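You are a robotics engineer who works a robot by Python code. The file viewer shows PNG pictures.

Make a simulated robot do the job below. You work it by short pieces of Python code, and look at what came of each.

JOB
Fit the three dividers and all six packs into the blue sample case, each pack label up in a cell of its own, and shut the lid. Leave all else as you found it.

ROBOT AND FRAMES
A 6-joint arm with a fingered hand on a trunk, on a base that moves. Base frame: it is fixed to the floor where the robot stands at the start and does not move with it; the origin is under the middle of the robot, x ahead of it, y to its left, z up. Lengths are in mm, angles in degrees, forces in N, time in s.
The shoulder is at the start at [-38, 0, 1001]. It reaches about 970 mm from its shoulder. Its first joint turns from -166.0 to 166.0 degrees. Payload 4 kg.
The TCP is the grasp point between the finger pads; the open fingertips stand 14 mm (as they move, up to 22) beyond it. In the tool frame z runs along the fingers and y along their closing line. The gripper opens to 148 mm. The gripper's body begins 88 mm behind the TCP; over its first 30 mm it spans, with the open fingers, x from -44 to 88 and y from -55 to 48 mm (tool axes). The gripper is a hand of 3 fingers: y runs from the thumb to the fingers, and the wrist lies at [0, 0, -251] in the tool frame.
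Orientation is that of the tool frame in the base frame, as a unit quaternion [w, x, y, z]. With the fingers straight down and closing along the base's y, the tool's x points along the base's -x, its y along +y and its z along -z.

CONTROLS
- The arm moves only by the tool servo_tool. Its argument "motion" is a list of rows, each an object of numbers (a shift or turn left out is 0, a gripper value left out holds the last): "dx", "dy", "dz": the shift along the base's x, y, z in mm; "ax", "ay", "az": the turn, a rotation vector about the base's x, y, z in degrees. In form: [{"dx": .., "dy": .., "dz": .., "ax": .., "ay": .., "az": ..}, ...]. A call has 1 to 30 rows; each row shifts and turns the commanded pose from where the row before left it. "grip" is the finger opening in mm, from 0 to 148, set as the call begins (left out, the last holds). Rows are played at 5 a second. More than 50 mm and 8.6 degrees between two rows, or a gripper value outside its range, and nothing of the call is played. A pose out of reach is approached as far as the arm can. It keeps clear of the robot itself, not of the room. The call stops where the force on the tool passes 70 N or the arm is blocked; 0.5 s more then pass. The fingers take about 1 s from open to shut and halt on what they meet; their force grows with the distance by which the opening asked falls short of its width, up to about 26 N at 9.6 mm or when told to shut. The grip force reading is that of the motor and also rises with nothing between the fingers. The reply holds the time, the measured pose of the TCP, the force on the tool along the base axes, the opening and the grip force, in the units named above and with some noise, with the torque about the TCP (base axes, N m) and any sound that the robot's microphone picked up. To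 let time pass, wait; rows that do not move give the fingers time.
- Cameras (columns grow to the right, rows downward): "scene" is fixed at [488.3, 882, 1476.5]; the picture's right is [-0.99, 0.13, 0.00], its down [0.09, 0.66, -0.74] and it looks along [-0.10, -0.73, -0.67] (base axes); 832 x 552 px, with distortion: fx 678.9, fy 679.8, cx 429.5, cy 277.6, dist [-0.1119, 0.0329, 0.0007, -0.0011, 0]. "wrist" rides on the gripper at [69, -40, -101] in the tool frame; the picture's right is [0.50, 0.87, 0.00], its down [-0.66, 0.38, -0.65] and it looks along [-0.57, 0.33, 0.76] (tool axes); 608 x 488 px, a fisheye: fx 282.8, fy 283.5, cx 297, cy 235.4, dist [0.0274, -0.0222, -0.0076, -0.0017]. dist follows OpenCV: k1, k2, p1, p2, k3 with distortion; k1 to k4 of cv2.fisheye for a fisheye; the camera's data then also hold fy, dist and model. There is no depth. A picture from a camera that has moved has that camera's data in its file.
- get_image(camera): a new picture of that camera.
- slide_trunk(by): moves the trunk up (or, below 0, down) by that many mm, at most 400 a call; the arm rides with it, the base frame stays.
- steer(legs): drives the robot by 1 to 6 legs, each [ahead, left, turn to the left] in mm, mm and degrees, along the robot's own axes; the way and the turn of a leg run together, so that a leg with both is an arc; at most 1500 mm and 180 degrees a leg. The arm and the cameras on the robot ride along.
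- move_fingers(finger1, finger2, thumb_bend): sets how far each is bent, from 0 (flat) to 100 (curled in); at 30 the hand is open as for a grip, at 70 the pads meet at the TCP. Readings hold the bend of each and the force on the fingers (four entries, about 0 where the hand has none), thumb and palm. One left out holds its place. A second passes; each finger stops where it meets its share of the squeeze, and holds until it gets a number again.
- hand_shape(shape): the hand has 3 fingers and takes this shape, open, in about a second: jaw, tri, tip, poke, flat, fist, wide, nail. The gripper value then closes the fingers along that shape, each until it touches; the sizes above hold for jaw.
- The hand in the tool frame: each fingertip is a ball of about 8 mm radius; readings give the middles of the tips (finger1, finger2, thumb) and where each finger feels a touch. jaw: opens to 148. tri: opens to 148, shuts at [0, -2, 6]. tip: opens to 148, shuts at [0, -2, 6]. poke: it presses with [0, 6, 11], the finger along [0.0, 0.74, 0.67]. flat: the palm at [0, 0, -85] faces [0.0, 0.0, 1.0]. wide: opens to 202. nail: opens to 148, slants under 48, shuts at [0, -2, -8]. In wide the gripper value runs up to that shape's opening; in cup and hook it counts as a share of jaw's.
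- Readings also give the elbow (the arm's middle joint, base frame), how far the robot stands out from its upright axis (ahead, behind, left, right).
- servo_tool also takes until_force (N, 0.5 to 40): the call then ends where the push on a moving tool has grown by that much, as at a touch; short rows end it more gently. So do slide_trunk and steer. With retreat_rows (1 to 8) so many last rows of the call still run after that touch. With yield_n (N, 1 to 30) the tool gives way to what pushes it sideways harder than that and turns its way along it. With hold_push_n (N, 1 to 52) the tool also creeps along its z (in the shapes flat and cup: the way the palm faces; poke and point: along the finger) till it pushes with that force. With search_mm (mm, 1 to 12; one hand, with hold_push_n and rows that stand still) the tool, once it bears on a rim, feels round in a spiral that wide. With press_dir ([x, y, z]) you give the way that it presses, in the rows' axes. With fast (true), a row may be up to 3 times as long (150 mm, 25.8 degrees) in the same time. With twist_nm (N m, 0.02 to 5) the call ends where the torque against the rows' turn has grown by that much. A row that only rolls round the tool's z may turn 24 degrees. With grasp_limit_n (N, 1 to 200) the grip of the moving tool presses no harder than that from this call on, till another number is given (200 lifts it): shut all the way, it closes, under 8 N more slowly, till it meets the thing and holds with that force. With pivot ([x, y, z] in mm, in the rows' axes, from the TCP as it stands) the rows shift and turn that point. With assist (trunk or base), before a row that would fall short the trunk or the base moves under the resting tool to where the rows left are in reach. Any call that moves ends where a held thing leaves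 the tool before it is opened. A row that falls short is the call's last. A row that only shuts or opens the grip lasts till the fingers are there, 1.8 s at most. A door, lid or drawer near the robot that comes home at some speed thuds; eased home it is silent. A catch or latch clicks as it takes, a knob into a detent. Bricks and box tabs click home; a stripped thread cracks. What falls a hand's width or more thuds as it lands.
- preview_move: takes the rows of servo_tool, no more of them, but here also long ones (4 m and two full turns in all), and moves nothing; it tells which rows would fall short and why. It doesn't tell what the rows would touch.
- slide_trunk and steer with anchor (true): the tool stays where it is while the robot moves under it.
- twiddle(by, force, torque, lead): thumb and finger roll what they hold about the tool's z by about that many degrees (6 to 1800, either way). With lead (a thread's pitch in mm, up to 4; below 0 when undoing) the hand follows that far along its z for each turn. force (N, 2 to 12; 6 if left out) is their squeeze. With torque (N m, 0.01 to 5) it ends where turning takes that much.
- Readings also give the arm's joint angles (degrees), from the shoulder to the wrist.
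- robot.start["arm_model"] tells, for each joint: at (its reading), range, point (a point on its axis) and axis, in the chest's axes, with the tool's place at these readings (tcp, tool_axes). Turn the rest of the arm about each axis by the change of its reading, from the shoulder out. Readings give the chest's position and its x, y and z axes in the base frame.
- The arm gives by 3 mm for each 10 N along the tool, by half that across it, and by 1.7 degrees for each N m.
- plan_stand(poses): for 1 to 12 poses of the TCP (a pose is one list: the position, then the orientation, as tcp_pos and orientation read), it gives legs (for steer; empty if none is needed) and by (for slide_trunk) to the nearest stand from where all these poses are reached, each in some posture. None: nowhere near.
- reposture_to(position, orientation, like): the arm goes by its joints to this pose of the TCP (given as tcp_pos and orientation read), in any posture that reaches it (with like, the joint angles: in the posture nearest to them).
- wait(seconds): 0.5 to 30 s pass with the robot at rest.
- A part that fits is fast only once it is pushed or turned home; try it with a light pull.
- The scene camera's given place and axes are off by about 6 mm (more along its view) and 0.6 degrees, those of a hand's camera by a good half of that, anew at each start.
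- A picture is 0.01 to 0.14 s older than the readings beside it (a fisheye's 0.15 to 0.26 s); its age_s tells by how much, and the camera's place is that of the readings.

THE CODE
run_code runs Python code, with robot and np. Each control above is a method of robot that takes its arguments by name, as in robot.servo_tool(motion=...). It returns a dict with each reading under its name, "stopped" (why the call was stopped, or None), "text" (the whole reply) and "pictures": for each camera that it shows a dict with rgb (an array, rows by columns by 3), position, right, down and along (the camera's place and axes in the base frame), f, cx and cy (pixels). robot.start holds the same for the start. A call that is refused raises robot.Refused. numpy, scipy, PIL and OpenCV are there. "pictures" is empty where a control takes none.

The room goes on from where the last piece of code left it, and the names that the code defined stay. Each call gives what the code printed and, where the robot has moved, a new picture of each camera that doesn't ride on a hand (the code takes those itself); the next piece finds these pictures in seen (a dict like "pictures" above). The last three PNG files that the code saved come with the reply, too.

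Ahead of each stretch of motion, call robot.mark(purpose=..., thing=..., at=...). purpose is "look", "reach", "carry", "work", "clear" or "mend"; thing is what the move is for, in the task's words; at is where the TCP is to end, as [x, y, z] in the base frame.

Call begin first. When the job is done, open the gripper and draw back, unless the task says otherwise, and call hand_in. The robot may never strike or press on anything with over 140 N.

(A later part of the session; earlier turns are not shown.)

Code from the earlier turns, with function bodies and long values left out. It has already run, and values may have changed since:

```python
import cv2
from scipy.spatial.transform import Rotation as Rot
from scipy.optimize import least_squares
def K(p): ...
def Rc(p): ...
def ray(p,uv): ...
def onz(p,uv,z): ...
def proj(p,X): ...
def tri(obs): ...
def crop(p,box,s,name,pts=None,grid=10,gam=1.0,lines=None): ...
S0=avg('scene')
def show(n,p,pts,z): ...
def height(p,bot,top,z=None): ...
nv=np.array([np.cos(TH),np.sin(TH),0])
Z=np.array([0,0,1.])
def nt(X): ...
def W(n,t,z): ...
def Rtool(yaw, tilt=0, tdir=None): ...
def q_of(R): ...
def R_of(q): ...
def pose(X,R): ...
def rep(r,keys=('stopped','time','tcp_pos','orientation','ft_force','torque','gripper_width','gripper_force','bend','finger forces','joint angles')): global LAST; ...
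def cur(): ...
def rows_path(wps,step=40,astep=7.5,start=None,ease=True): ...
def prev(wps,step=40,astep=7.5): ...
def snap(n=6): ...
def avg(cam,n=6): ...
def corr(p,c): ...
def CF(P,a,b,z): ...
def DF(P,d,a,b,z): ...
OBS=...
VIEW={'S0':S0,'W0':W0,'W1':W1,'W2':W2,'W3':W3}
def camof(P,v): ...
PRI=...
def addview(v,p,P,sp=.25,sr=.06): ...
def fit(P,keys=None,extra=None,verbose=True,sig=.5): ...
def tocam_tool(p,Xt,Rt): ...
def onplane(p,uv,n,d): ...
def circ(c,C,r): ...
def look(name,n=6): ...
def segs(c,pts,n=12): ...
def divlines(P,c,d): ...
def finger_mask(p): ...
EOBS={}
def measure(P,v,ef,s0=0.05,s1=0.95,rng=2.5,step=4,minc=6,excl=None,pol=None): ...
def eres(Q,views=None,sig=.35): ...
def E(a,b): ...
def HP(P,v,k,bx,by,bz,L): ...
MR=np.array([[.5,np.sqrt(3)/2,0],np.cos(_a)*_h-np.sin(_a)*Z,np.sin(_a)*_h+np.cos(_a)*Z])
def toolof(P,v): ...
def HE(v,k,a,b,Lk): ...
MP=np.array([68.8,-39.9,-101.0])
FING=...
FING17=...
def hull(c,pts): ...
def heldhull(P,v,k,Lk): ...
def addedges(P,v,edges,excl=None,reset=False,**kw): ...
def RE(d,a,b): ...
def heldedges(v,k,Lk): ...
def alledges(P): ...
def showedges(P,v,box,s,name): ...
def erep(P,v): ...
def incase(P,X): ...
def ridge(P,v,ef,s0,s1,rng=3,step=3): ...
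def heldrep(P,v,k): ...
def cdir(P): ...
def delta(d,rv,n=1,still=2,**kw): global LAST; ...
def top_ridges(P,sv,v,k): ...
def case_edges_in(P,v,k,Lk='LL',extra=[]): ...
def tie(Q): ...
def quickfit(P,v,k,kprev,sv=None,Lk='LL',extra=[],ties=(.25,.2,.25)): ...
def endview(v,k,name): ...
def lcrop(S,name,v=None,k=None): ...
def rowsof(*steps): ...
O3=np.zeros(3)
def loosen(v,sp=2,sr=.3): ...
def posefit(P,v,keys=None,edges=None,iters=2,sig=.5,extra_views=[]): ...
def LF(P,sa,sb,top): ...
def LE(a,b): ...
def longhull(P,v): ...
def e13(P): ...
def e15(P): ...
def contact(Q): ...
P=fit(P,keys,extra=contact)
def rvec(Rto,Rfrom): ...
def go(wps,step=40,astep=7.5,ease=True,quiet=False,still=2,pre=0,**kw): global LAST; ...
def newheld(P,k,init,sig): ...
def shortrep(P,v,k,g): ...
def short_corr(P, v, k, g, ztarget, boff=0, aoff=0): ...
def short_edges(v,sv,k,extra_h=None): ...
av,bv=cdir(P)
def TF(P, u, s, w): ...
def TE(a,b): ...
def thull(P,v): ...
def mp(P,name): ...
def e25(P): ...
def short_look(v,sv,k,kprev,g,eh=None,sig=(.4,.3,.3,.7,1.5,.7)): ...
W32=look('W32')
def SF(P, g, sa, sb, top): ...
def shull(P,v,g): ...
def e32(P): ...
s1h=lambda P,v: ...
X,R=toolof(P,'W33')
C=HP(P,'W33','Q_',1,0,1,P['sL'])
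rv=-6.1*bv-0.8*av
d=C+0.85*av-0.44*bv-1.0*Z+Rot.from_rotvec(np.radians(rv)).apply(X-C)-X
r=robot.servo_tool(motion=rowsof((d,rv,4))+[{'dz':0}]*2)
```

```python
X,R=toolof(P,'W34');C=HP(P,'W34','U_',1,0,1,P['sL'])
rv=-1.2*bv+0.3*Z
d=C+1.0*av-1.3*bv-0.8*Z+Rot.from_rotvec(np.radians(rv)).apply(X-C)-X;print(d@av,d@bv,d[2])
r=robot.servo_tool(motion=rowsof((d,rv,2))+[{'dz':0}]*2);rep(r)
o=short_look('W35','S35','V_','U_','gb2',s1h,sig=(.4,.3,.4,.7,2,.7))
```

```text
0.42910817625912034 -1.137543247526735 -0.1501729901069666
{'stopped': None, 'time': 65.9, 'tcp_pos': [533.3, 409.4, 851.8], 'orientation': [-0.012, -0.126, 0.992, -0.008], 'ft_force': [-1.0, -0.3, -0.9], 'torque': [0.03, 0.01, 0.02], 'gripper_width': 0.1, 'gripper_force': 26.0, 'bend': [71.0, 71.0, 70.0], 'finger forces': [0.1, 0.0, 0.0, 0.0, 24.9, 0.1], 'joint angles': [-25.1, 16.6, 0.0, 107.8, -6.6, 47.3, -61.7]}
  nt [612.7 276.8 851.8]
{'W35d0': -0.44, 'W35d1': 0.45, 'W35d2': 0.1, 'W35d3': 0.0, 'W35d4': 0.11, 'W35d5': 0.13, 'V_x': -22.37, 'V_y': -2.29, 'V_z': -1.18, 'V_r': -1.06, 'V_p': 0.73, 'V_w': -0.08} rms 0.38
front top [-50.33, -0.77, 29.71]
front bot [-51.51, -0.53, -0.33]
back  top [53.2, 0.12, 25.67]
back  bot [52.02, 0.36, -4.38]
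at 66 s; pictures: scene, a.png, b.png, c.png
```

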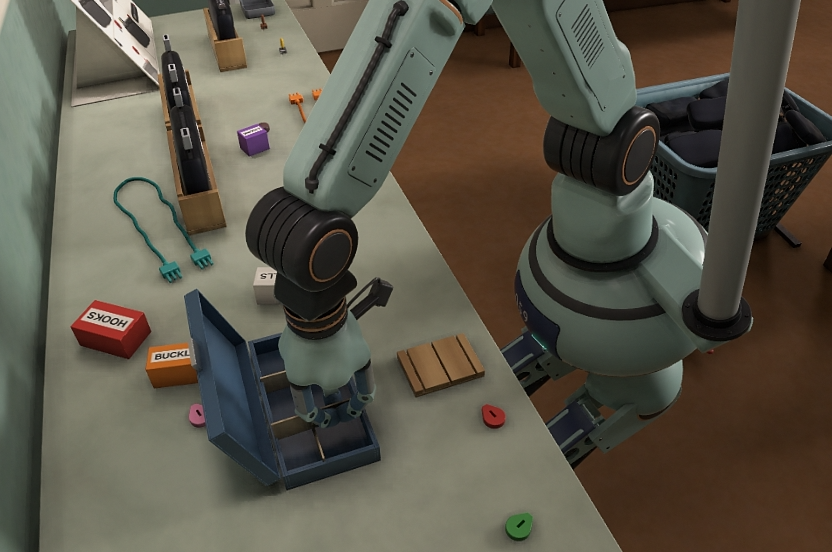

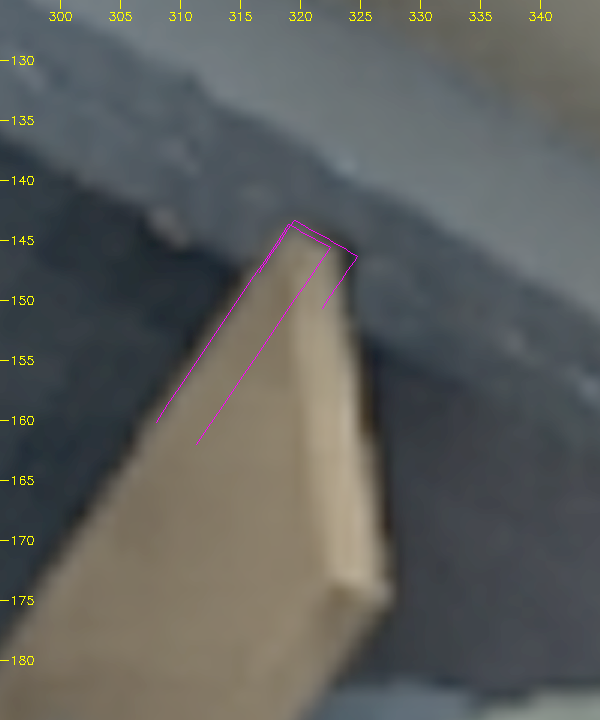

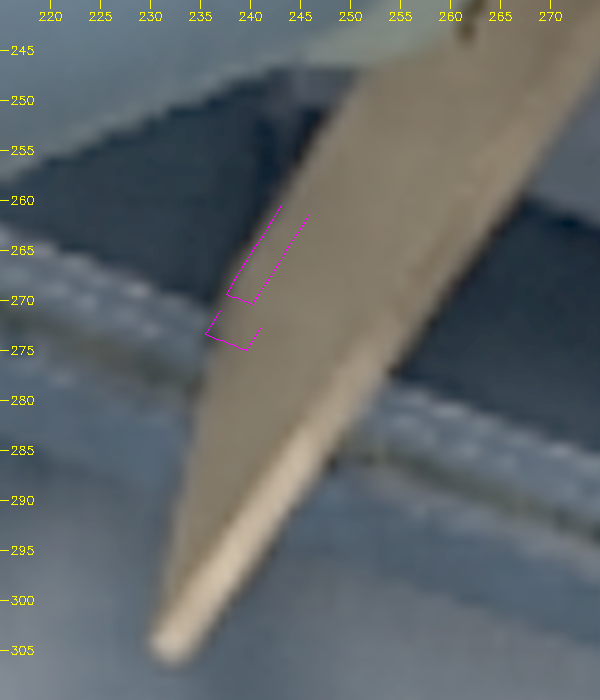

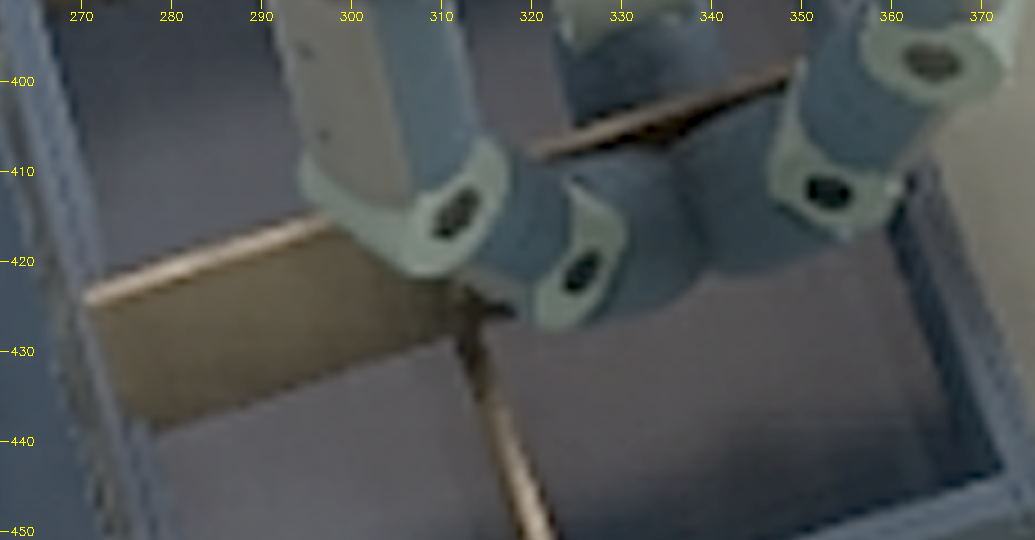

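```python
X,R=toolof(P,'W35');C=HP(P,'W35','V_',0,0,1,P['sL'])
rv=-2.2*bv-0.3*Z
d=C-0.2*av+0.15*bv-4*Z+Rot.from_rotvec(np.radians(rv)).apply(X-C)-X;print(d@av,d@bv,d[2])
r=robot.servo_tool(motion=rowsof((d,rv,2),(-19*Z,O3,5))+[{'dz':0}]*2,until_force=4.5);rep(r)
o=short_look('W36','S36','X_','V_','gb2',s1h,sig=(.4,.3,.4,.7,2,.7))
```

```text
-1.3038191785533857 0.26409479851410295 -4.836695189103466
{'stopped': "stopped in row 8: the force on the tool changed by as much as was asked; the commanded pose now lies on the row's line, as far along as the tool got", 'time': 68.1, 'tcp_pos': [532.8, 410.4, 828.7], 'orientation': [0.005, -0.125, 0.992, -0.005], 'ft_force': [0.3, -0.1, 0.4], 'torque': [0.02, -0.01, 0.0], 'gripper_width': 0.1, 'gripper_force': 26.0, 'bend': [71.0, 71.0, 70.0], 'finger forces': [0.0, 0.1, 0.0, 0.0, 25.5, 0.0], 'joint angles': [-25.3, 17.7, 0.0, 110.5, -8.5, 41.6, -59.7]}
  nt [612.4 277.9 828.7]
{'W36d0': -0.9, 'W36d1': -0.29, 'W36d2': 0.22, 'W36d3': -0.04, 'W36d4': -0.1, 'W36d5': -0.03, 'X_x': -22.28, 'X_y': -2.26, 'X_z': -1.11, 'X_r': -1.09, 'X_p': 0.7, 'X_w': 0.1} rms 0.36
front top [-51.42, -0.25, 6.41]
front bot [-51.47, -0.05, -23.66]
back  top [52.18, 0.18, 6.24]
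back  bot [52.13, 0.37, -23.83]
at 68 s; pictures: scene, a.png, b.png, c.png
```

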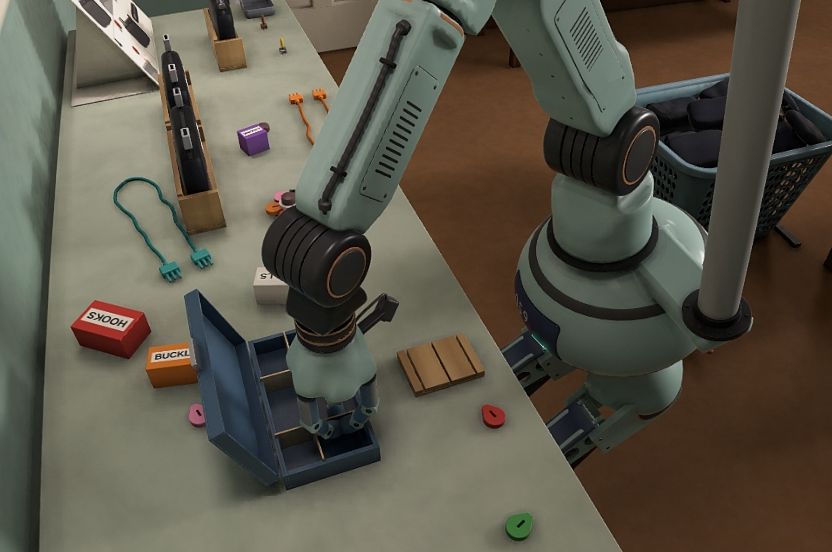

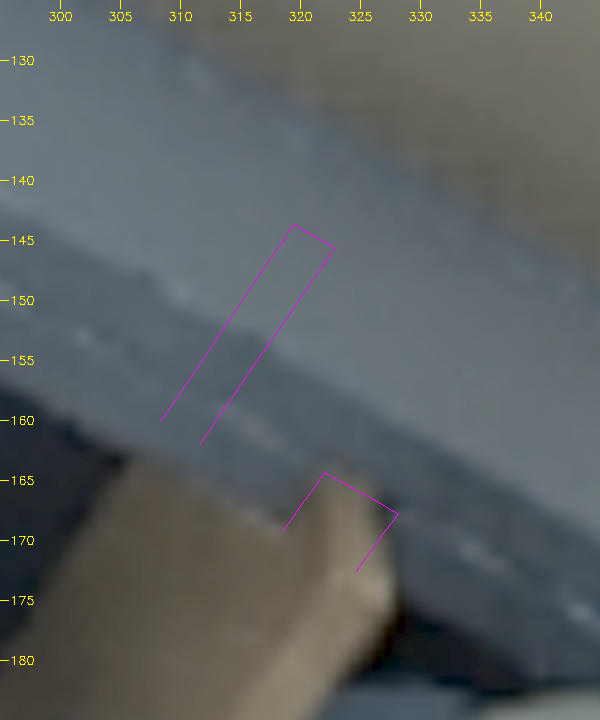

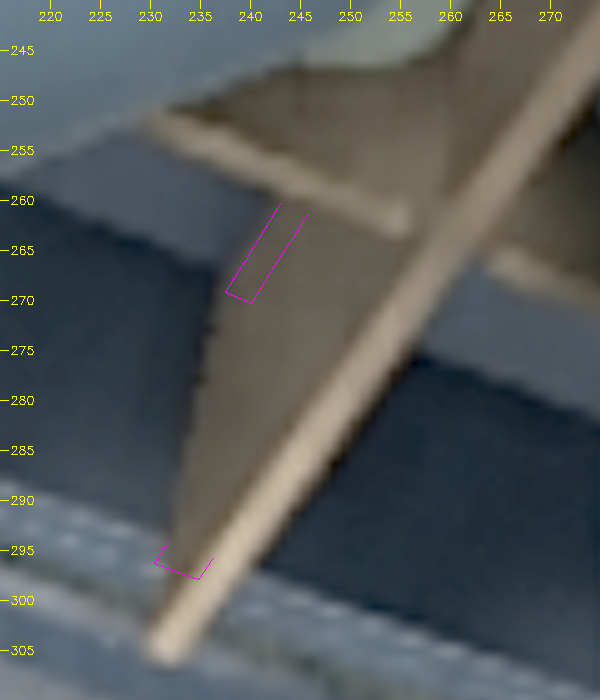

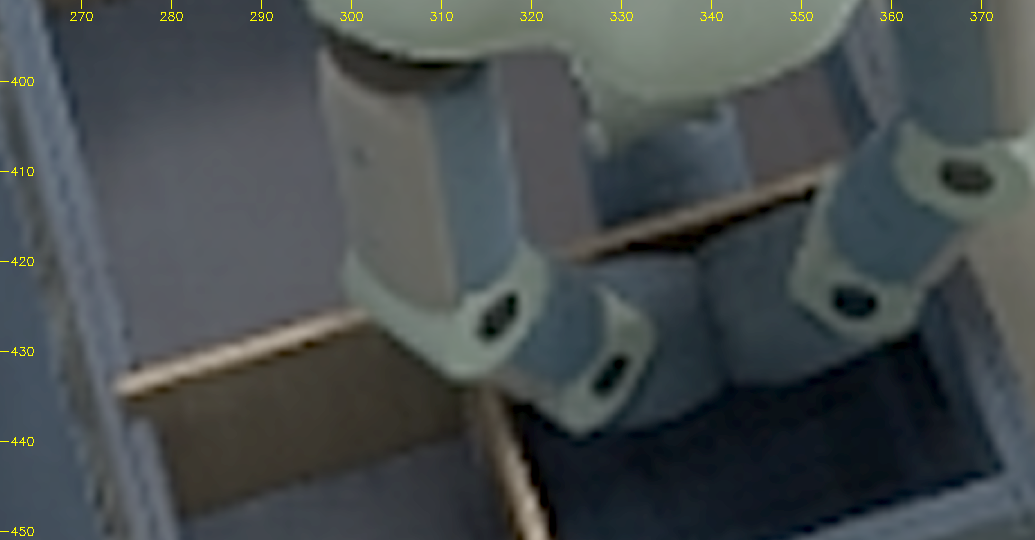

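```python
robot.mark(purpose='clear',thing='short divider',at=(cur()[0]+[0,0,30]).tolist())
r=robot.move_fingers(finger1=70,finger2=70,thumb_bend=60);rep(r);print(r['fingertips'],r.get('touch'))
if r['finger forces'][4]<1:
    r=robot.servo_tool(motion=rowsof((5*bv+1*Z,O3,1),(1*bv+10*Z,O3,1),(25*Z,O3,1))+[{'dz':0}]*2);rep(r);print(r['fingertips'])
W37=look('W37');S37=avg('scene');VIEW['S37']=S37
crop(W37,(0,0,608,488),2,'a.png',gam=.7,grid=50)
crop(S37,(240,310,390,490),6,'c.png',gam=.7)
# lid
cs=camof(P,'S0')
def LID(q,u,s,w,phi=None):
    ha,hz,ph,Ll,Hl,Wl=q;ph=np.radians(ph if phi is None else phi)
    e=np.array([-np.cos(ph),np.sin(ph)]);nrm=np.array([np.sin(ph),np.cos(ph)])
    az=np.array([ha,hz])+u*Ll*e+w*Hl*nrm
    return CF(P,az[0],s*Wl/2,az[1])
lo=[('S0',(1,-1,0),(196.5,288.5)),('S0',(1,-1,1),(184,295.5)),('S0',(1,1,0),(223.5,432)),('S0',(1,1,1),(208.5,439.5)),('S0',(0,1,0),(279.5,477.5)),('S0',(0,1,1),(266.5,485.5)),('S0',(0,-1,0),(245,341)),
('W2',(1,1,0),(390.5,371.5)),('W2',(0,1,0),(374,292.5)),('W1',(1,-1,0),(36.3,275.3)),('W6',(1,1,0),(64,368)),('W25',(1,-1,0),(89,384)),('W25',(0,-1,0),(145.5,228))]
rr=least_squares(lambda q:np.concatenate([proj(camof(P,v),LID(q,*a))-uv for v,a,uv in lo]),[56,825,110,110,22,210],loss='soft_l1')
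LQ=rr.x;print('lid',LQ,rr.fun.round(1))
for u,w in[(0,0),(0,1),(1,0),(1,1)]: print(u,w,incase(P,LID(LQ,u,1,w)))
for uv in[(187.5,338.5),(191,338),(191,365),(195,363.5),(197.5,370.5),(201.5,369)]: print(uv,[incase(P,onplane(cs,uv,bv,bv@CF(P,0,s*20,0))) for s in(-1,1)])
```

```text
{'stopped': None, 'time': 69.4, 'tcp_pos': [532.0, 411.0, 829.9], 'orientation': [0.006, -0.125, 0.992, -0.004], 'ft_force': [-2.9, 3.5, 0.4], 'torque': [0.05, -0.03, 0.03], 'gripper_width': 15.8, 'gripper_force': 4.3, 'bend': [70.0, 70.0, 59.0], 'finger forces': [3.2, 4.5, 0.1, 0.0, 0.0, 0.1], 'joint angles': [-25.4, 17.7, 0.0, 110.6, -8.5, 41.5, -59.7]}
  nt [611.8 278.7 829.9]
[[6.2, 4.1, 6.0], [-6.9, 4.1, 5.6], [0.5, -25.2, 4.4]] [[5.8, -0.9, 5.6], [-4.9, -0.6, 5.5], None]
{'stopped': 'stopped in row 4: the held thing left the tool; the commanded pose is now the measured one', 'time': 70.5, 'tcp_pos': [532.7, 415.2, 838.1], 'orientation': [0.005, -0.125, 0.992, -0.005], 'ft_force': [0.1, 0.6, 0.1], 'torque': [-0.01, 0.01, -0.01], 'gripper_width': 17.2, 'gripper_force': 0.0, 'bend': [69.0, 69.0, 60.0], 'finger forces': [0.1, 0.0, 0.1, 0.0, 0.0, 0.0], 'joint angles': [-26.0, 17.2, 0.0, 109.6, -8.5, 43.1, -59.2]}
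  nt [613.4 282.6 838.1]
[[6.3, 5.2, 5.1], [-8.5, 5.4, 5.3], [-0.1, -26.5, 5.6]]
lid [ 58.  824.5 109.9 112.   17.  212.9] [-0.   0.2 -0.1  0.1  0.7 -0.3  0.4  0.5  0.5  0.4 -0.2 -0.2 -0.1 -0.2 -0.3 -0.  -0.  -0.7 -0.9  0.2 -0.8 -0.  -0.  -0.   0.2  0.5]
0 0 [ 58.  106.5 824.5]
0 1 [ 74.  106.5 818.7]
1 0 [ 96.2 106.5 929.8]
1 1 [112.2 106.5 924. ]
(187.5, 338.5) [array([114.2, -20. , 939. ]), array([109.4,  20. , 978.1])]
(191, 338) [array([110.6, -20. , 938.4]), array([106.1,  20. , 977.6])]
(191, 365) [array([120.2, -20. , 897.9]), array([115. ,  20. , 940.1])]
(195, 363.5) [array([115.6, -20. , 898.6]), array([110.7,  20. , 940.7])]
(197.5, 370.5) [array([115.6, -20. , 886.5]), array([110.7,  20. , 929.5])]
(201.5, 369) [array([111. , -20. , 887.2]), array([106.4,  20. , 930.1])]
at 70 s; pictures: scene, a.png, c.png
```

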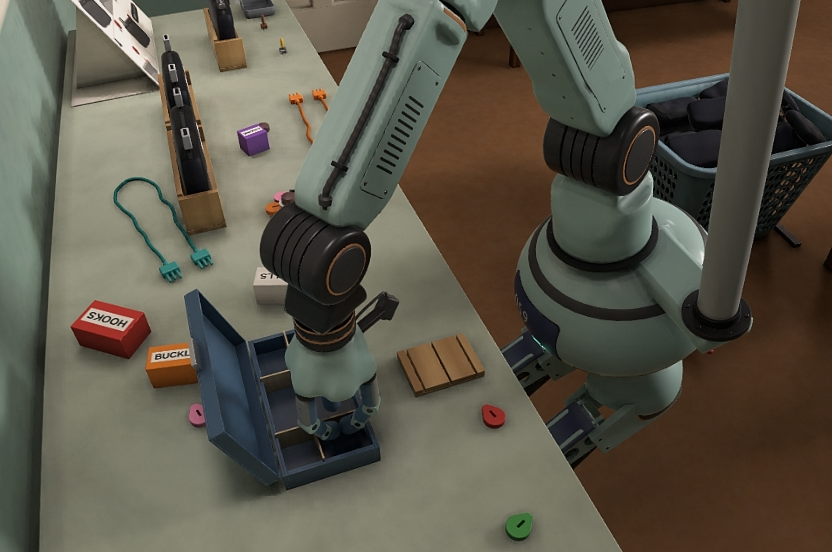

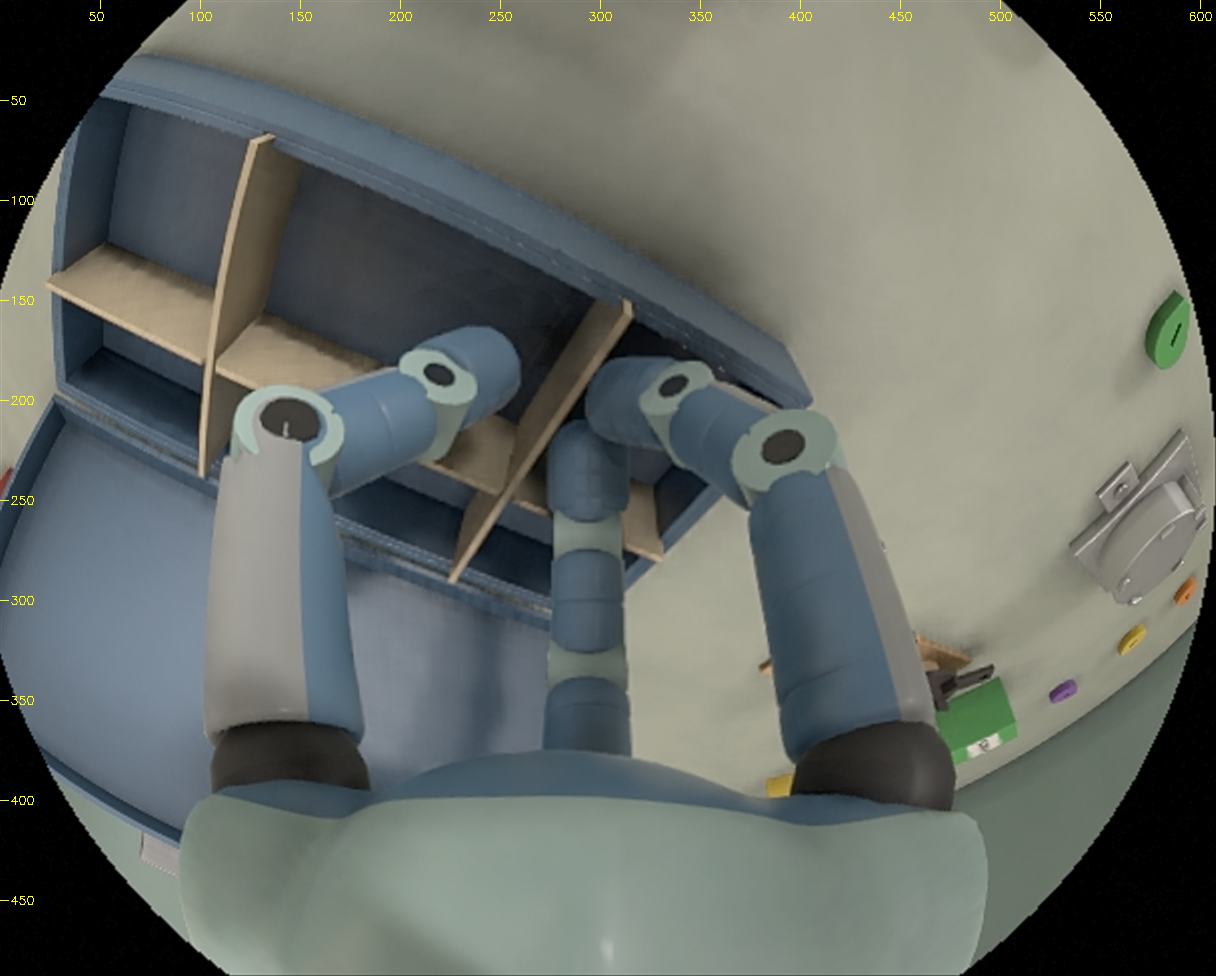

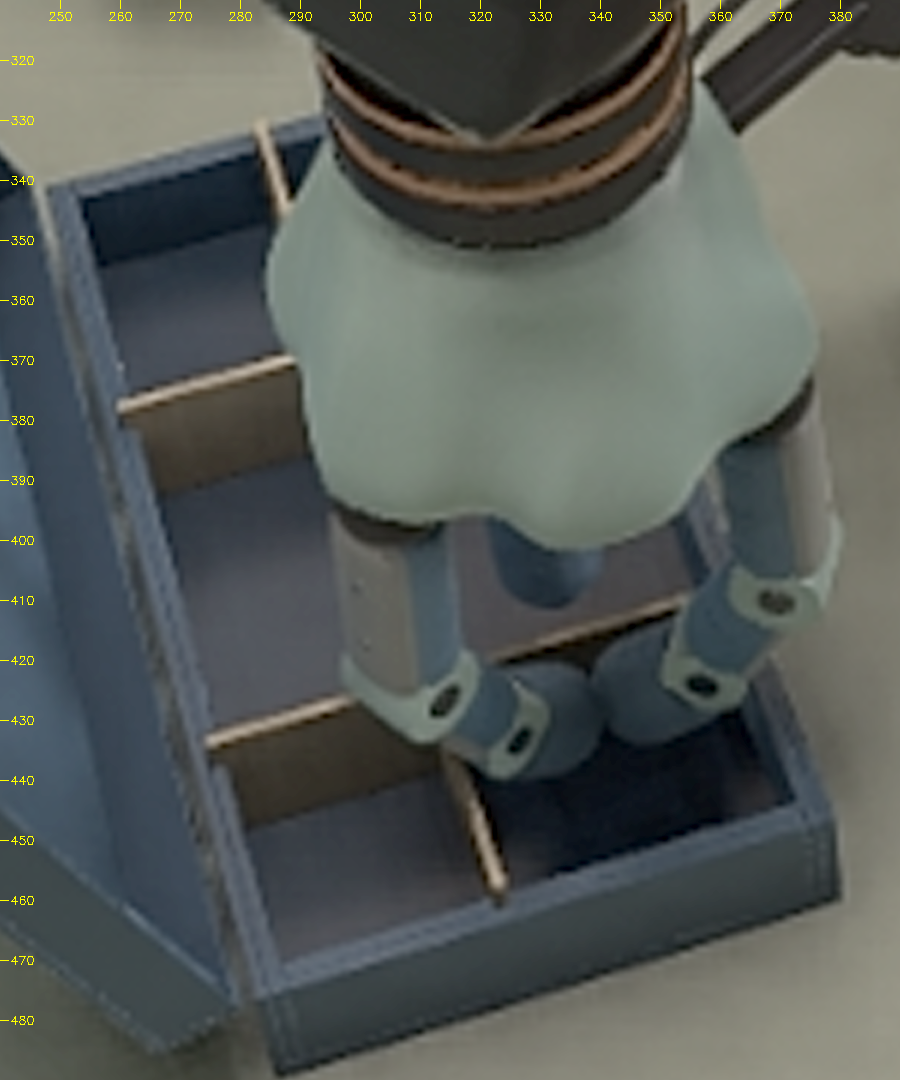

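```python
def box_pt(q,sx,sy,top):
    n,t,yaw,L,Wd,H=q;a=np.radians(yaw)
    return W(n+sx*L/2*np.cos(a)-sy*Wd/2*np.sin(a),t+sx*L/2*np.sin(a)+sy*Wd/2*np.cos(a),P['zt']+(H if top else 0))
CORN=[(sx,sy,tp) for sx in(-1,1) for sy in(-1,1) for tp in(0,1)]
def fitbox(q0,obs,prior=None):
    # obs: (view, uv, top?) ; corners are matched to the nearest of the model
    q=np.array(q0,float)
    for it in range(3):
        m=[]
        for v,uv,tp in obs:
            c=camof(P,v);cand=[k for k in CORN if k[2]==tp];m.append((c,min(cand,key=lambda k:np.linalg.norm(proj(c,box_pt(q,*k))-uv)),uv))
        def res(q):
            o=[(proj(c,box_pt(q,*k))-uv)/.5 for c,k,uv in m]
            if prior: o.append([(q[i]-mm)/s for i,mm,s in prior])
            return np.concatenate(o)
        r=least_squares(res,q,loss='soft_l1');q=r.x
    print(q,'rms',np.sqrt(np.mean(r.fun**2)).round(2));return q
PK={}
def init_from_top(v,pts):
    X=nt(onz(camof(P,v),np.array(pts,float),P['zt']+37));c=X.mean(0);e=X[0]-X[1];f=X[1]-X[2]
    return [c[0],c[1],np.degrees(np.arctan2(e[1],e[0])),np.linalg.norm(e),np.linalg.norm(f),37]
tp=[(94.7,299.5),(142.7,311.7),(120,339.5),(70.3,326.5)]
PK['red']=fitbox(init_from_top('S0',tp),[('S0',u,1) for u in tp]+[('S0',u,0) for u in[(128.3,358.5),(80,345),(150.7,331)]])
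tp=[(256.7,266.7),(299.5,266.5),(295.7,284.5),(253,285)]
PK['white']=fitbox(init_from_top('S0',tp),[('S0',u,1) for u in tp]+[('S0',u,0) for u in[(257,304),(298.7,303.5),(302.5,286)]]+[('W25',(39.5,156),1),('W25',(67,85),1),('W25',(101,70.5),0)])
tp=[(236.7,131),(256.5,123),(266.3,131.3),(246,138.7)]
PK['purple']=fitbox(init_from_top('S0',tp),[('S0',u,1) for u in tp]+[('S0',u,0) for u in[(249,155.3),(269.3,148),(239.7,147.3)]])
A=nt(onz(cs,np.array([(148.5,346.7),(145.3,369.3),(188,364.3),(188,342)]),P['zt']+37));print(A)
e=A[1]-A[2]+A[0]-A[3];e/=np.linalg.norm(e);c0=(A[0]+A[1])/2-e*40.5
PK['orange']=np.array([c0[0],c0[1],np.degrees(np.arctan2(e[1],e[0])),81,np.linalg.norm(A[0]-A[1]),37]);print(PK['orange'])
# finger joints
def fingerjoints(v,uvs):
    c=corr(dict(VIEW[v],position=MP,right=MR[0],down=MR[1],along=MR[2]),[P[f'w{i}'] for i in range(6)])
    return [onplane(c,uv,[1,0,0],9.5).round(1) for uv in uvs]
print('thumb r82',fingerjoints('W0',[(121,148),(106,207)]),'r26',fingerjoints('W37',[(219.5,187),(145,206.5)]),'r8',fingerjoints('W25',[(262,205),(191,221)]))
def boxlines(c,q,fn=box_pt):
    L=[segs(c,[fn(q,a,b,1) for a,b in[(-1,-1),(1,-1),(1,1),(-1,1),(-1,-1)]])]
    return L+[segs(c,[fn(q,a,b,0),fn(q,a,b,1)]) for a in(-1,1) for b in(-1,1)]
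crop(S0,(60,110,320,400),4,'a.png',gam=.8,lines=sum([boxlines(cs,q) for q in PK.values()],[]))
```

```text
[864.2  23.3 -37.1  79.5  52.7  37.3] rms 0.29
[632.8  17.1 -19.6  60.2  37.6  36.8] rms 0.5
[ 601.3 -396.8   18.8   42.1   37.9   35.7] rms 0.36
[[813.2  93.6 832.4]
 [819.4 130.9 832.4]
 [767.8 140.7 832.4]
 [763.9 102.7 832.4]]
[776.5 119.7 -10.6  81.   37.8  37. ]
thumb r82 [array([  9.5, -77.7, -13.1]), array([  9.5, -66.1, -42.9])] r26 [array([  9.5, -36.8, -10.7]), array([  9.5, -56. , -36.2])] r8 [array([  9.5, -19. , -10.1]), array([  9.5, -41. , -34. ])]
at 70 s; pictures: a.png
```

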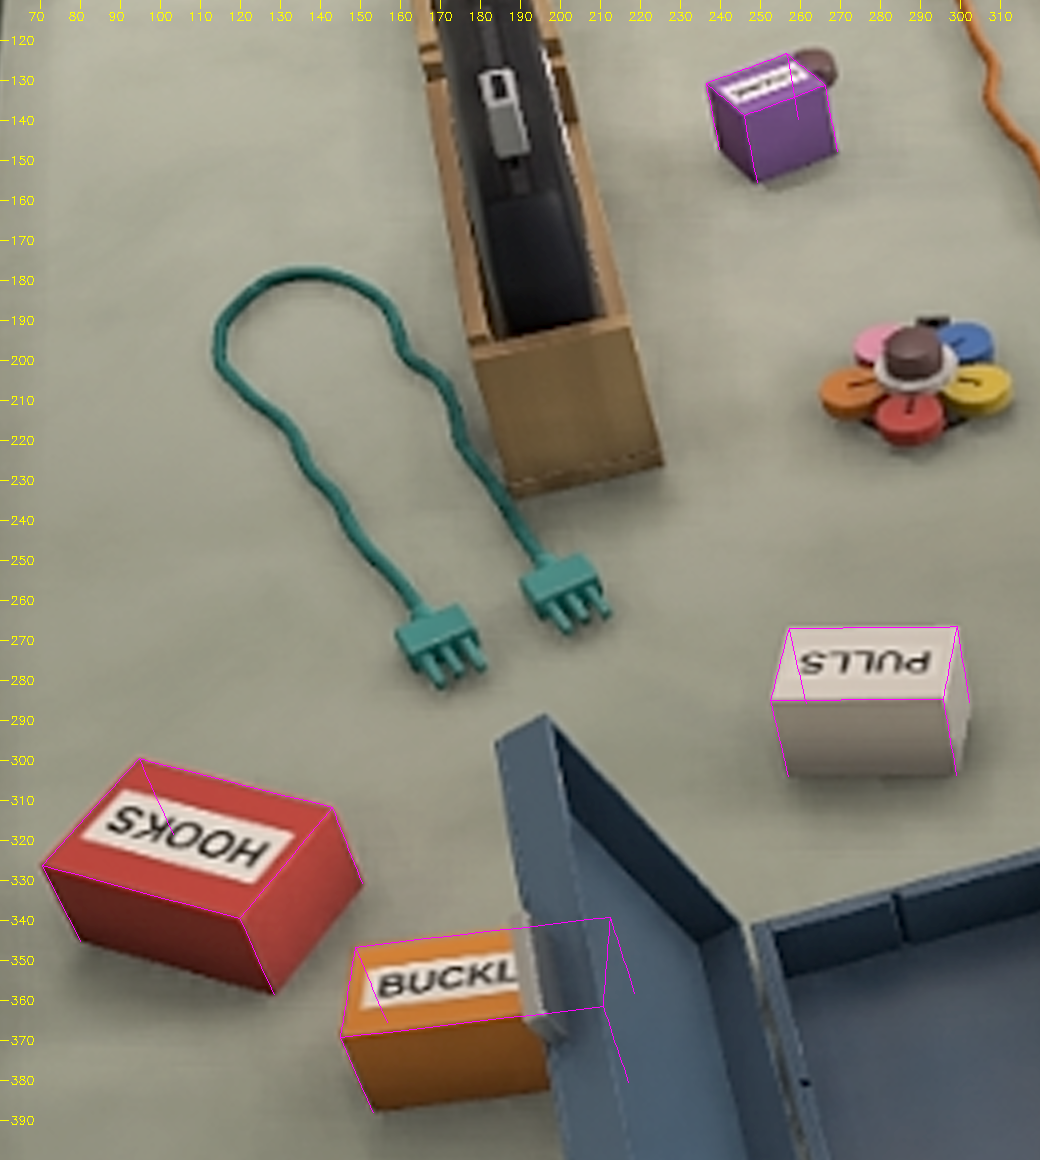

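```python
def hand_spheres(rf,rt,rf2=None):
    S=[]
    for ang,r,ex in((30,rf,4),(150,rf if rf2 is None else rf2,4),(270,rt,0)):
        u=np.array([np.cos(np.radians(ang)),np.sin(np.radians(ang)),0])
        dj=np.interp(r,[8,26,50,82],[19,37,57,78])+ex*(r<60);mj=np.interp(r,[8,26,50,82],[41,56,64,66]);mz=np.interp(r,[8,26,50,82],[-34,-36,-40,-43])
        ch=[u*(r+1)+[0,0,5],u*dj+[0,0,-11],u*mj+[0,0,mz],u*42+[0,0,-85]]
        for a,b in zip(ch[:-1],ch[1:]):
            for s in np.linspace(0,1,5): S.append((*(a+s*(b-a)),10.5))
    for ang in range(0,360,20):
        u=np.array([np.cos(np.radians(ang)),np.sin(np.radians(ang)),0])
        for r,z in((42,-97),(40,-110),(30,-130),(24,-155),(28,-190)): S.append((*(u*r+[0,0,z]),13))
    S+=[(76,-44,-110,21),(55,-32,-118,12)]
    return np.array(S)
def lid_dist(pts,phi=None):
    ha,hz,ph,Ll,Hl,Wl=LQ;ph=np.radians(ph if phi is None else phi)
    c=incase(P,pts);d=np.c_[c[:,0]-ha,c[:,2]-hz]
    q=np.c_[d@[-np.cos(ph),np.sin(ph)],c[:,1],d@[np.sin(ph),np.cos(ph)]]
    h=Wl/2;B=[((0,-h,Hl-3),(Ll,h,Hl)),((0,-h,0),(3,h,Hl)),((Ll-3,-h,0),(Ll,h,Hl)),((0,-h,0),(Ll,-h+3,Hl)),((0,h-3,0),(Ll,h,Hl)),((Ll,-20,9),(Ll+12,20,15))]
    return np.min([np.linalg.norm(np.maximum(0,np.maximum(np.array(lo)-q,q-np.array(hi))),axis=1) for lo,hi in B],0)
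def clear(X,R,rf,rt,phi=None):
    S=hand_spheres(rf,rt);d=lid_dist(X+S[:,:3]@R.T,phi)-S[:,3];k=np.argmin(d);return round(float(d[k]),1),S[k,:3].round(0).tolist()
CELL={'white':(29.15,-67.4),'orange':(29.15,9),'purple':(29.15,76.4),'yellow':(-21.05,-67.4),'red':(-21.05,9),'green':(-21.05,76.4)}
def tcp_for(C,R,rf,d,depth=6,xoff=0):
    # C: centre of the pack's top; pack lies between fingers (radius rf) and thumb
    yface=0.5*rf-8+1.5
    return C-R@np.array([xoff,yface-d/2,6-depth])
for nm,yaw,rf,d in[('white',14,20,37),('white',104,13,60),('white',194,20,37),('orange',14,24,37),('orange',194,24,37),('purple',14,14,37),('purple',104,13,42),('red',14,26,53),('yellow',14,20,53),('green',14,14,53),('green',104,18,42)]:
    R=Rtool(yaw);rt=d+16-0.5*rf
    print(nm,yaw,[clear(tcp_for(CF(P,*CELL[nm],z),R,rf,d),R,rf+5,rt+5) for z in(848,875)])
q=PK['orange']
for yaw in(13.2+q[2]-90,13.2+q[2]+90):
  for xo in(0,12,20):
    R=Rtool(yaw);sx=np.sign(R[:,0]@nv);X=tcp_for(W(q[0],q[1],832),R,20,37,xoff=-sx*xo)
    print('pick orange',round(yaw),xo,nt(X),[clear(X+[0,0,z],R,35,58) for z in(0,20,50)])
```

```text
white 14 [(-4.3, [-35.0, 20.0, -11.0]), (4.8, [-35.0, 20.0, -11.0])]
white 104 [(10.2, [-16.0, 9.0, 5.0]), (14.8, [-41.0, 24.0, -48.0])]
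white 194 [(4.5, [-0.0, -55.0, -11.0]), (11.0, [-0.0, -63.0, -40.0])]
orange 14 [(5.3, [-26.0, 15.0, 5.0]), (16.1, [-46.0, 27.0, -49.0])]
orange 194 [(4.2, [-0.0, -54.0, -11.0]), (10.2, [-0.0, -63.0, -39.0])]
purple 14 [(-4.5, [29.0, 17.0, -11.0]), (4.7, [29.0, 17.0, -11.0])]
purple 104 [(3.7, [-29.0, 16.0, -11.0]), (11.5, [-36.0, 21.0, -23.0])]
red 14 [(36.3, [-31.0, 18.0, 1.0]), (50.9, [-28.0, 16.0, 5.0])]
yellow 14 [(35.2, [-35.0, 20.0, -11.0]), (44.4, [-35.0, 20.0, -11.0])]
green 14 [(35.2, [29.0, 17.0, -11.0]), (44.4, [29.0, 17.0, -11.0])]
green 104 [(42.7, [-46.0, 27.0, -36.0]), (51.6, [-46.0, 27.0, -36.0])]
pick orange -87 0 [773.8 105.  832. ] [(-11.9, [-39.0, -14.0, -97.0]), (6.9, [-39.0, -14.0, -97.0]), (16.1, [-31.0, 18.0, 5.0])]
pick orange -87 12 [785.6 102.7 832. ] [(-7.9, [-39.0, -14.0, -97.0]), (10.5, [-42.0, 0.0, -97.0]), (21.0, [-39.0, 23.0, -7.0])]
pick orange -87 20 [793.4 101.3 832. ] [(-2.9, [-39.0, -14.0, -97.0]), (13.5, [-39.0, -14.0, -97.0]), (24.1, [-44.0, 26.0, -18.0])]
pick orange 93 0 [779.3 134.4 832. ] [(-11.9, [39.0, -14.0, -97.0]), (-10.5, [51.0, 29.0, -38.0]), (-10.5, [47.0, 27.0, -24.0])]
pick orange 93 12 [791.1 132.2 832. ] [(-7.9, [39.0, -14.0, -97.0]), (-2.4, [40.0, 23.0, -73.0]), (-10.4, [51.0, 29.0, -38.0])]
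pick orange 93 20 [798.9 130.8 832. ] [(-2.7, [39.0, -14.0, -97.0]), (5.1, [44.0, 25.0, -61.0]), (-3.1, [51.0, 29.0, -38.0])]
at 70 s; pictures: none, as the robot has not moved
```

```python
def bend(r): return 70-(r-8)/1.85
RF=14.5
def ptop(q): return W(q[0],q[1],P['zt']+q[5])
q=PK['white'];Rw=Rtool(13.2+q[2]);Gw=tcp_for(ptop(q),Rw,RF,q[3])
robot.mark(purpose='reach',thing='white pack',at=Gw.tolist())
X,R=cur()
hov=Gw+Rw[:,1]*1+[0,0,30]
wps=[(X+[0,0,22],R),(W(615,230,880),Rtool(80)),(W(640,90,880),Rtool(20)),(hov,Rw)]
r=go(wps,step=40,astep=8.3,still=0,grasp_limit_n=12)
r=robot.move_fingers(finger1=bend(22),finger2=bend(22),thumb_bend=bend(76));rep(r);print(r['fingertips'])
W38=look('W38');S38=avg('scene');VIEW['S38']=S38;loosen('W38',.7,.1)
c=camof(P,'W38')
crop(W38,(0,0,608,488),2,'a.png',gam=.8,grid=50,lines=boxlines(c,q))
crop(W38,(130,60,360,270),5,'b.png',gam=1)
crop(S38,(230,220,390,490),4,'c.png',gam=.7)
```

```text
{'stopped': None, 'time': 74.0, 'tcp_pos': [639.9, 158.4, 862.6], 'orientation': [-0.003, 0.747, 0.665, -0.002], 'ft_force': [0.3, 0.2, -0.2], 'torque': [0.0, -0.05, -0.04], 'gripper_width': 16.4, 'gripper_force': 0.0, 'bend': [69.0, 69.0, 60.0], 'finger forces': [0.1, 0.0, 0.0, 0.1, 0.0, 0.0], 'joint angles': [10.5, 15.5, 0.0, 105.7, 2.8, 48.0, 7.7]}
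  nt [659.2   8.1 862.6]
  rows 15 err [-2.4  0.6  0.4] [ 0.1  0.4 -0.3]
{'stopped': None, 'time': 75.2, 'tcp_pos': [639.8, 158.7, 862.8], 'orientation': [-0.001, 0.746, 0.666, -0.002], 'ft_force': [-0.5, -0.3, 0.3], 'torque': [-0.01, 0.0, 0.01], 'gripper_width': 60.4, 'gripper_force': 0.1, 'bend': [64.0, 63.0, 45.0], 'finger forces': [0.0, 0.1, 0.0, 0.0, 0.0, 0.0], 'joint angles': [10.4, 15.5, 0.0, 105.7, 2.7, 47.9, 7.8]}
  nt [659.1   8.4 862.8]
[[17.1, 9.7, 6.2], [-17.5, 10.2, 5.7], [-0.5, -63.9, 7.7]]
at 75 s; pictures: scene, a.png, b.png, c.png
```

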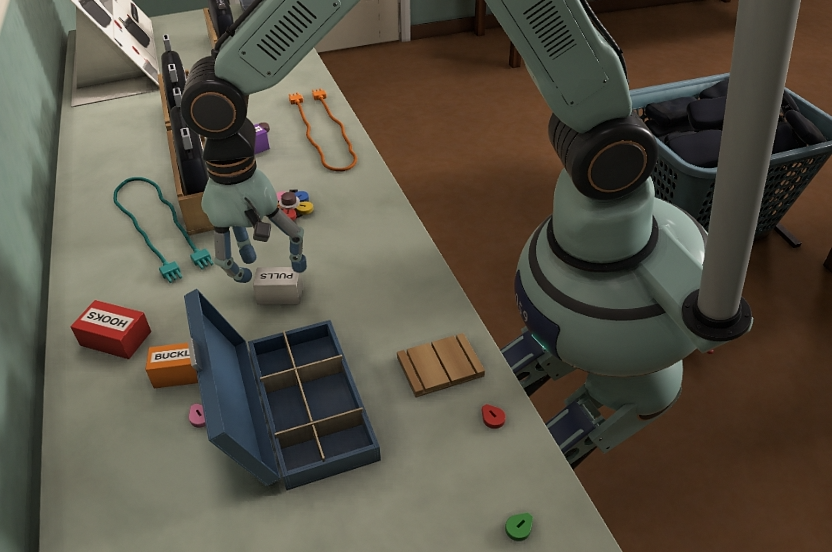

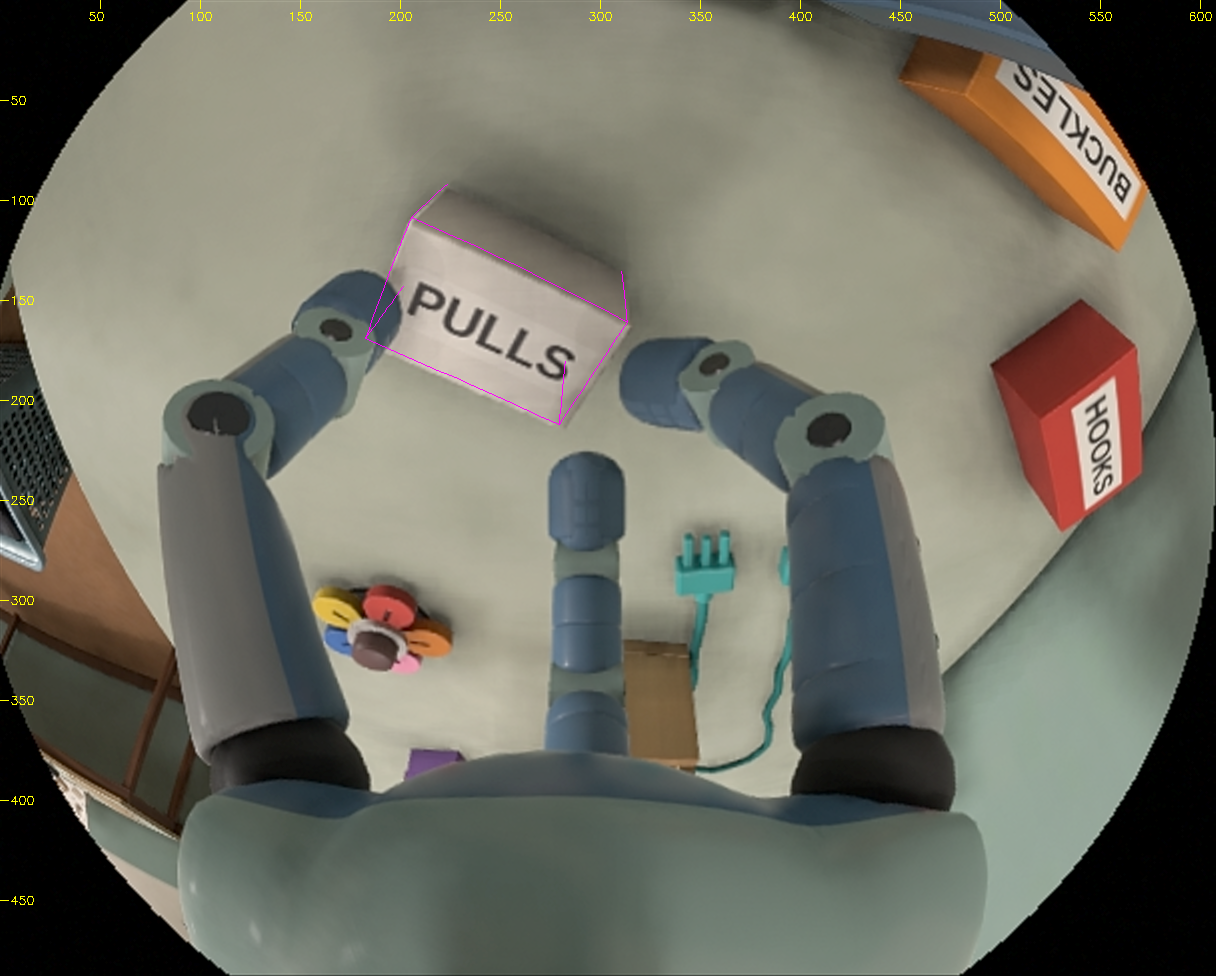

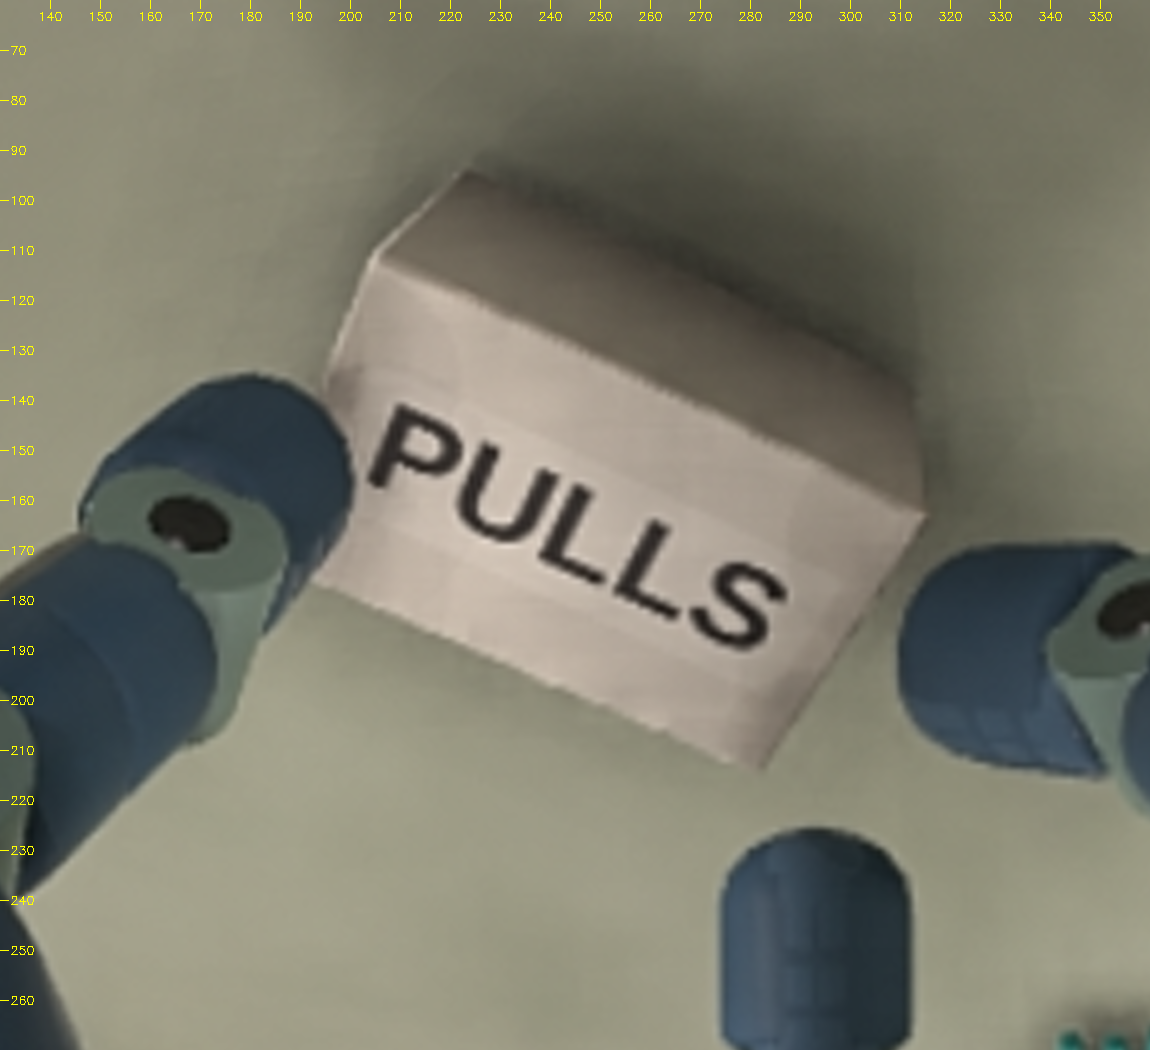

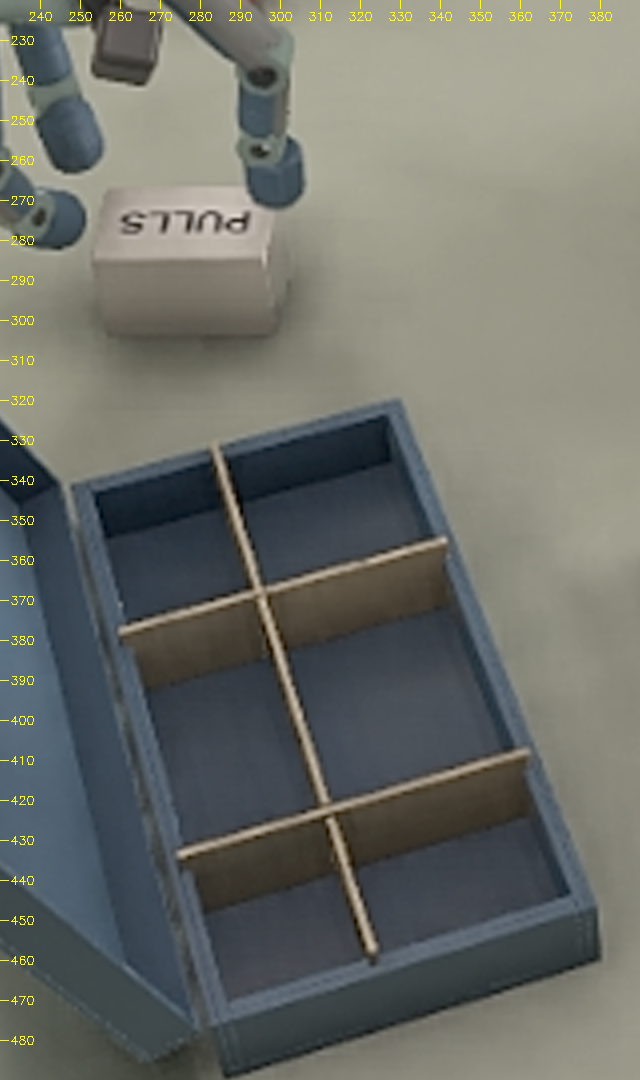

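```python
def toolcam(P): return corr(dict(VIEW['W38'],position=MP,right=MR[0],down=MR[1],along=MR[2]),[P[f'w{i}'] for i in range(6)])
CT=toolcam(P)
for rr_ in(64,70,76,82): print(rr_,proj(CT,np.array([0,-rr_,6.])))
PKEY=['n','t','yaw','L','W','H']
def pq(P,nm): return [P[nm+'_'+k] for k in PKEY]
def BE(nm,a,b):
    f=lambda P:(box_pt(pq(P,nm),*a),box_pt(pq(P,nm),*b));f.nm=f'{nm}{a}{b}';return f
def visible_edges(c,fn):
    # box edges that border a face turned to the camera
    C=np.mean([fn(*k) for k in CORN],0);out=[]
    def vis(ax,val):
        ks=[k for k in CORN if k[ax]==val];m=np.mean([fn(*k) for k in ks],0);nrm=(m-C)/np.linalg.norm(m-C);dv=c['position']-m
        return nrm@dv/np.linalg.norm(dv)
    for i,a in enumerate(CORN):
        for b in CORN[i+1:]:
            same=[ax for ax in range(3) if a[ax]==b[ax]]
            if len(same)==2:
                vs=[vis(ax,a[ax]) for ax in same]
                if max(vs)>0.12 and not(0<min(vs)<0.06): out.append((a,b,min(vs)>0))
    return out
def fingerpolys(tips):
    r=[np.hypot(t[0],t[1]) for t in tips];S=hand_spheres(r[0],r[2],r[1])[:45];out=[]
    for f in range(3):
        for l in range(3):
            s=S[f*15+l*5:f*15+l*5+5];pts=np.concatenate([circ(CT,x[:3],11.5) for x in(s[0],s[-1])])
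            out.append(cv2.convexHull(pts.astype(np.float32)).reshape(-1,2))
    return out+[FING[3]]
def fitpack(nm,views,size_sig=1.0,skipbottom=True,excl={},rng0=3.5,freeview=True):
    q=PK[nm]
    for k,v,s in zip(PKEY,q,(5,5,5,size_sig,size_sig,size_sig)): P[nm+'_'+k]=v;PRI[nm+'_'+k]=(v,s)
    keys=[nm+'_'+k for k in PKEY]+[f'{v}d{i}' for v in views if v[0]=='W' and freeview for i in range(6)]
    old={v:EOBS.get(v) for v in views}
    for it in range(4):
        for v in views:
            c=camof(P,v);es=[(BE(nm,a,b),.1,.9) for a,b,inner in visible_edges(c,lambda *k:box_pt(pq(P,nm),*k)) if not(skipbottom and a[2]==0 and b[2]==0 and v[0]=='W')]
            ex=(fingerpolys(VIEW[v]['tips']) if v[0]=='W' else [])+excl.get(v,[])
            addedges(P,v,es,ex,reset=True,rng=(rng0 if it==0 else 2) if v[0]=='W' else 1.5,minc=4,step=4 if v[0]=='W' else 2.5)
        def res(x):
            Q=dict(P);Q.update(zip(keys,x));return np.r_[eres(Q,views),[(Q[k]-PRI[k][0])/PRI[k][1] for k in keys]]
        r=least_squares(res,[P[k] for k in keys],loss='soft_l1');P.update(zip(keys,r.x))
    PK[nm]=np.array(pq(P,nm));print(nm,PK[nm],'rms',np.sqrt(np.mean(r.fun**2)).round(2),r.x[6:].round(1))
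    return PK[nm]
VIEW['SA']=S0
q=fitpack('white',['W38','SA'])
showedges(P,'W38',(130,60,360,270),5,'a.png')
X,R=toolof(P,'W38');print([ (R.T@(box_pt(q,a,b,1)-X)).round(1).tolist() for a in(-1,1) for b in(-1,1)])
c=camof(P,'W38')
crop(W38,(430,0,600,280),4,'b.png',gam=.8,lines=boxlines(c,PK['red'])+boxlines(c,PK['orange']))
```

```text
64 [164.9 159.3]
70 [153.1 154.2]
76 [141.6 149.2]
82 [130.3 144.3]
white [632.7  16.5 -19.1  61.3  37.3  36.6] rms 1.12 [-0.1 -1.1  0.9  0.  -0.1  0. ]
[[-19.6, -58.8, 31.5], [17.7, -59.3, 31.4], [-18.9, 2.5, 31.2], [18.4, 2.1, 31.1]]
at 75 s; pictures: a.png, b.png
```

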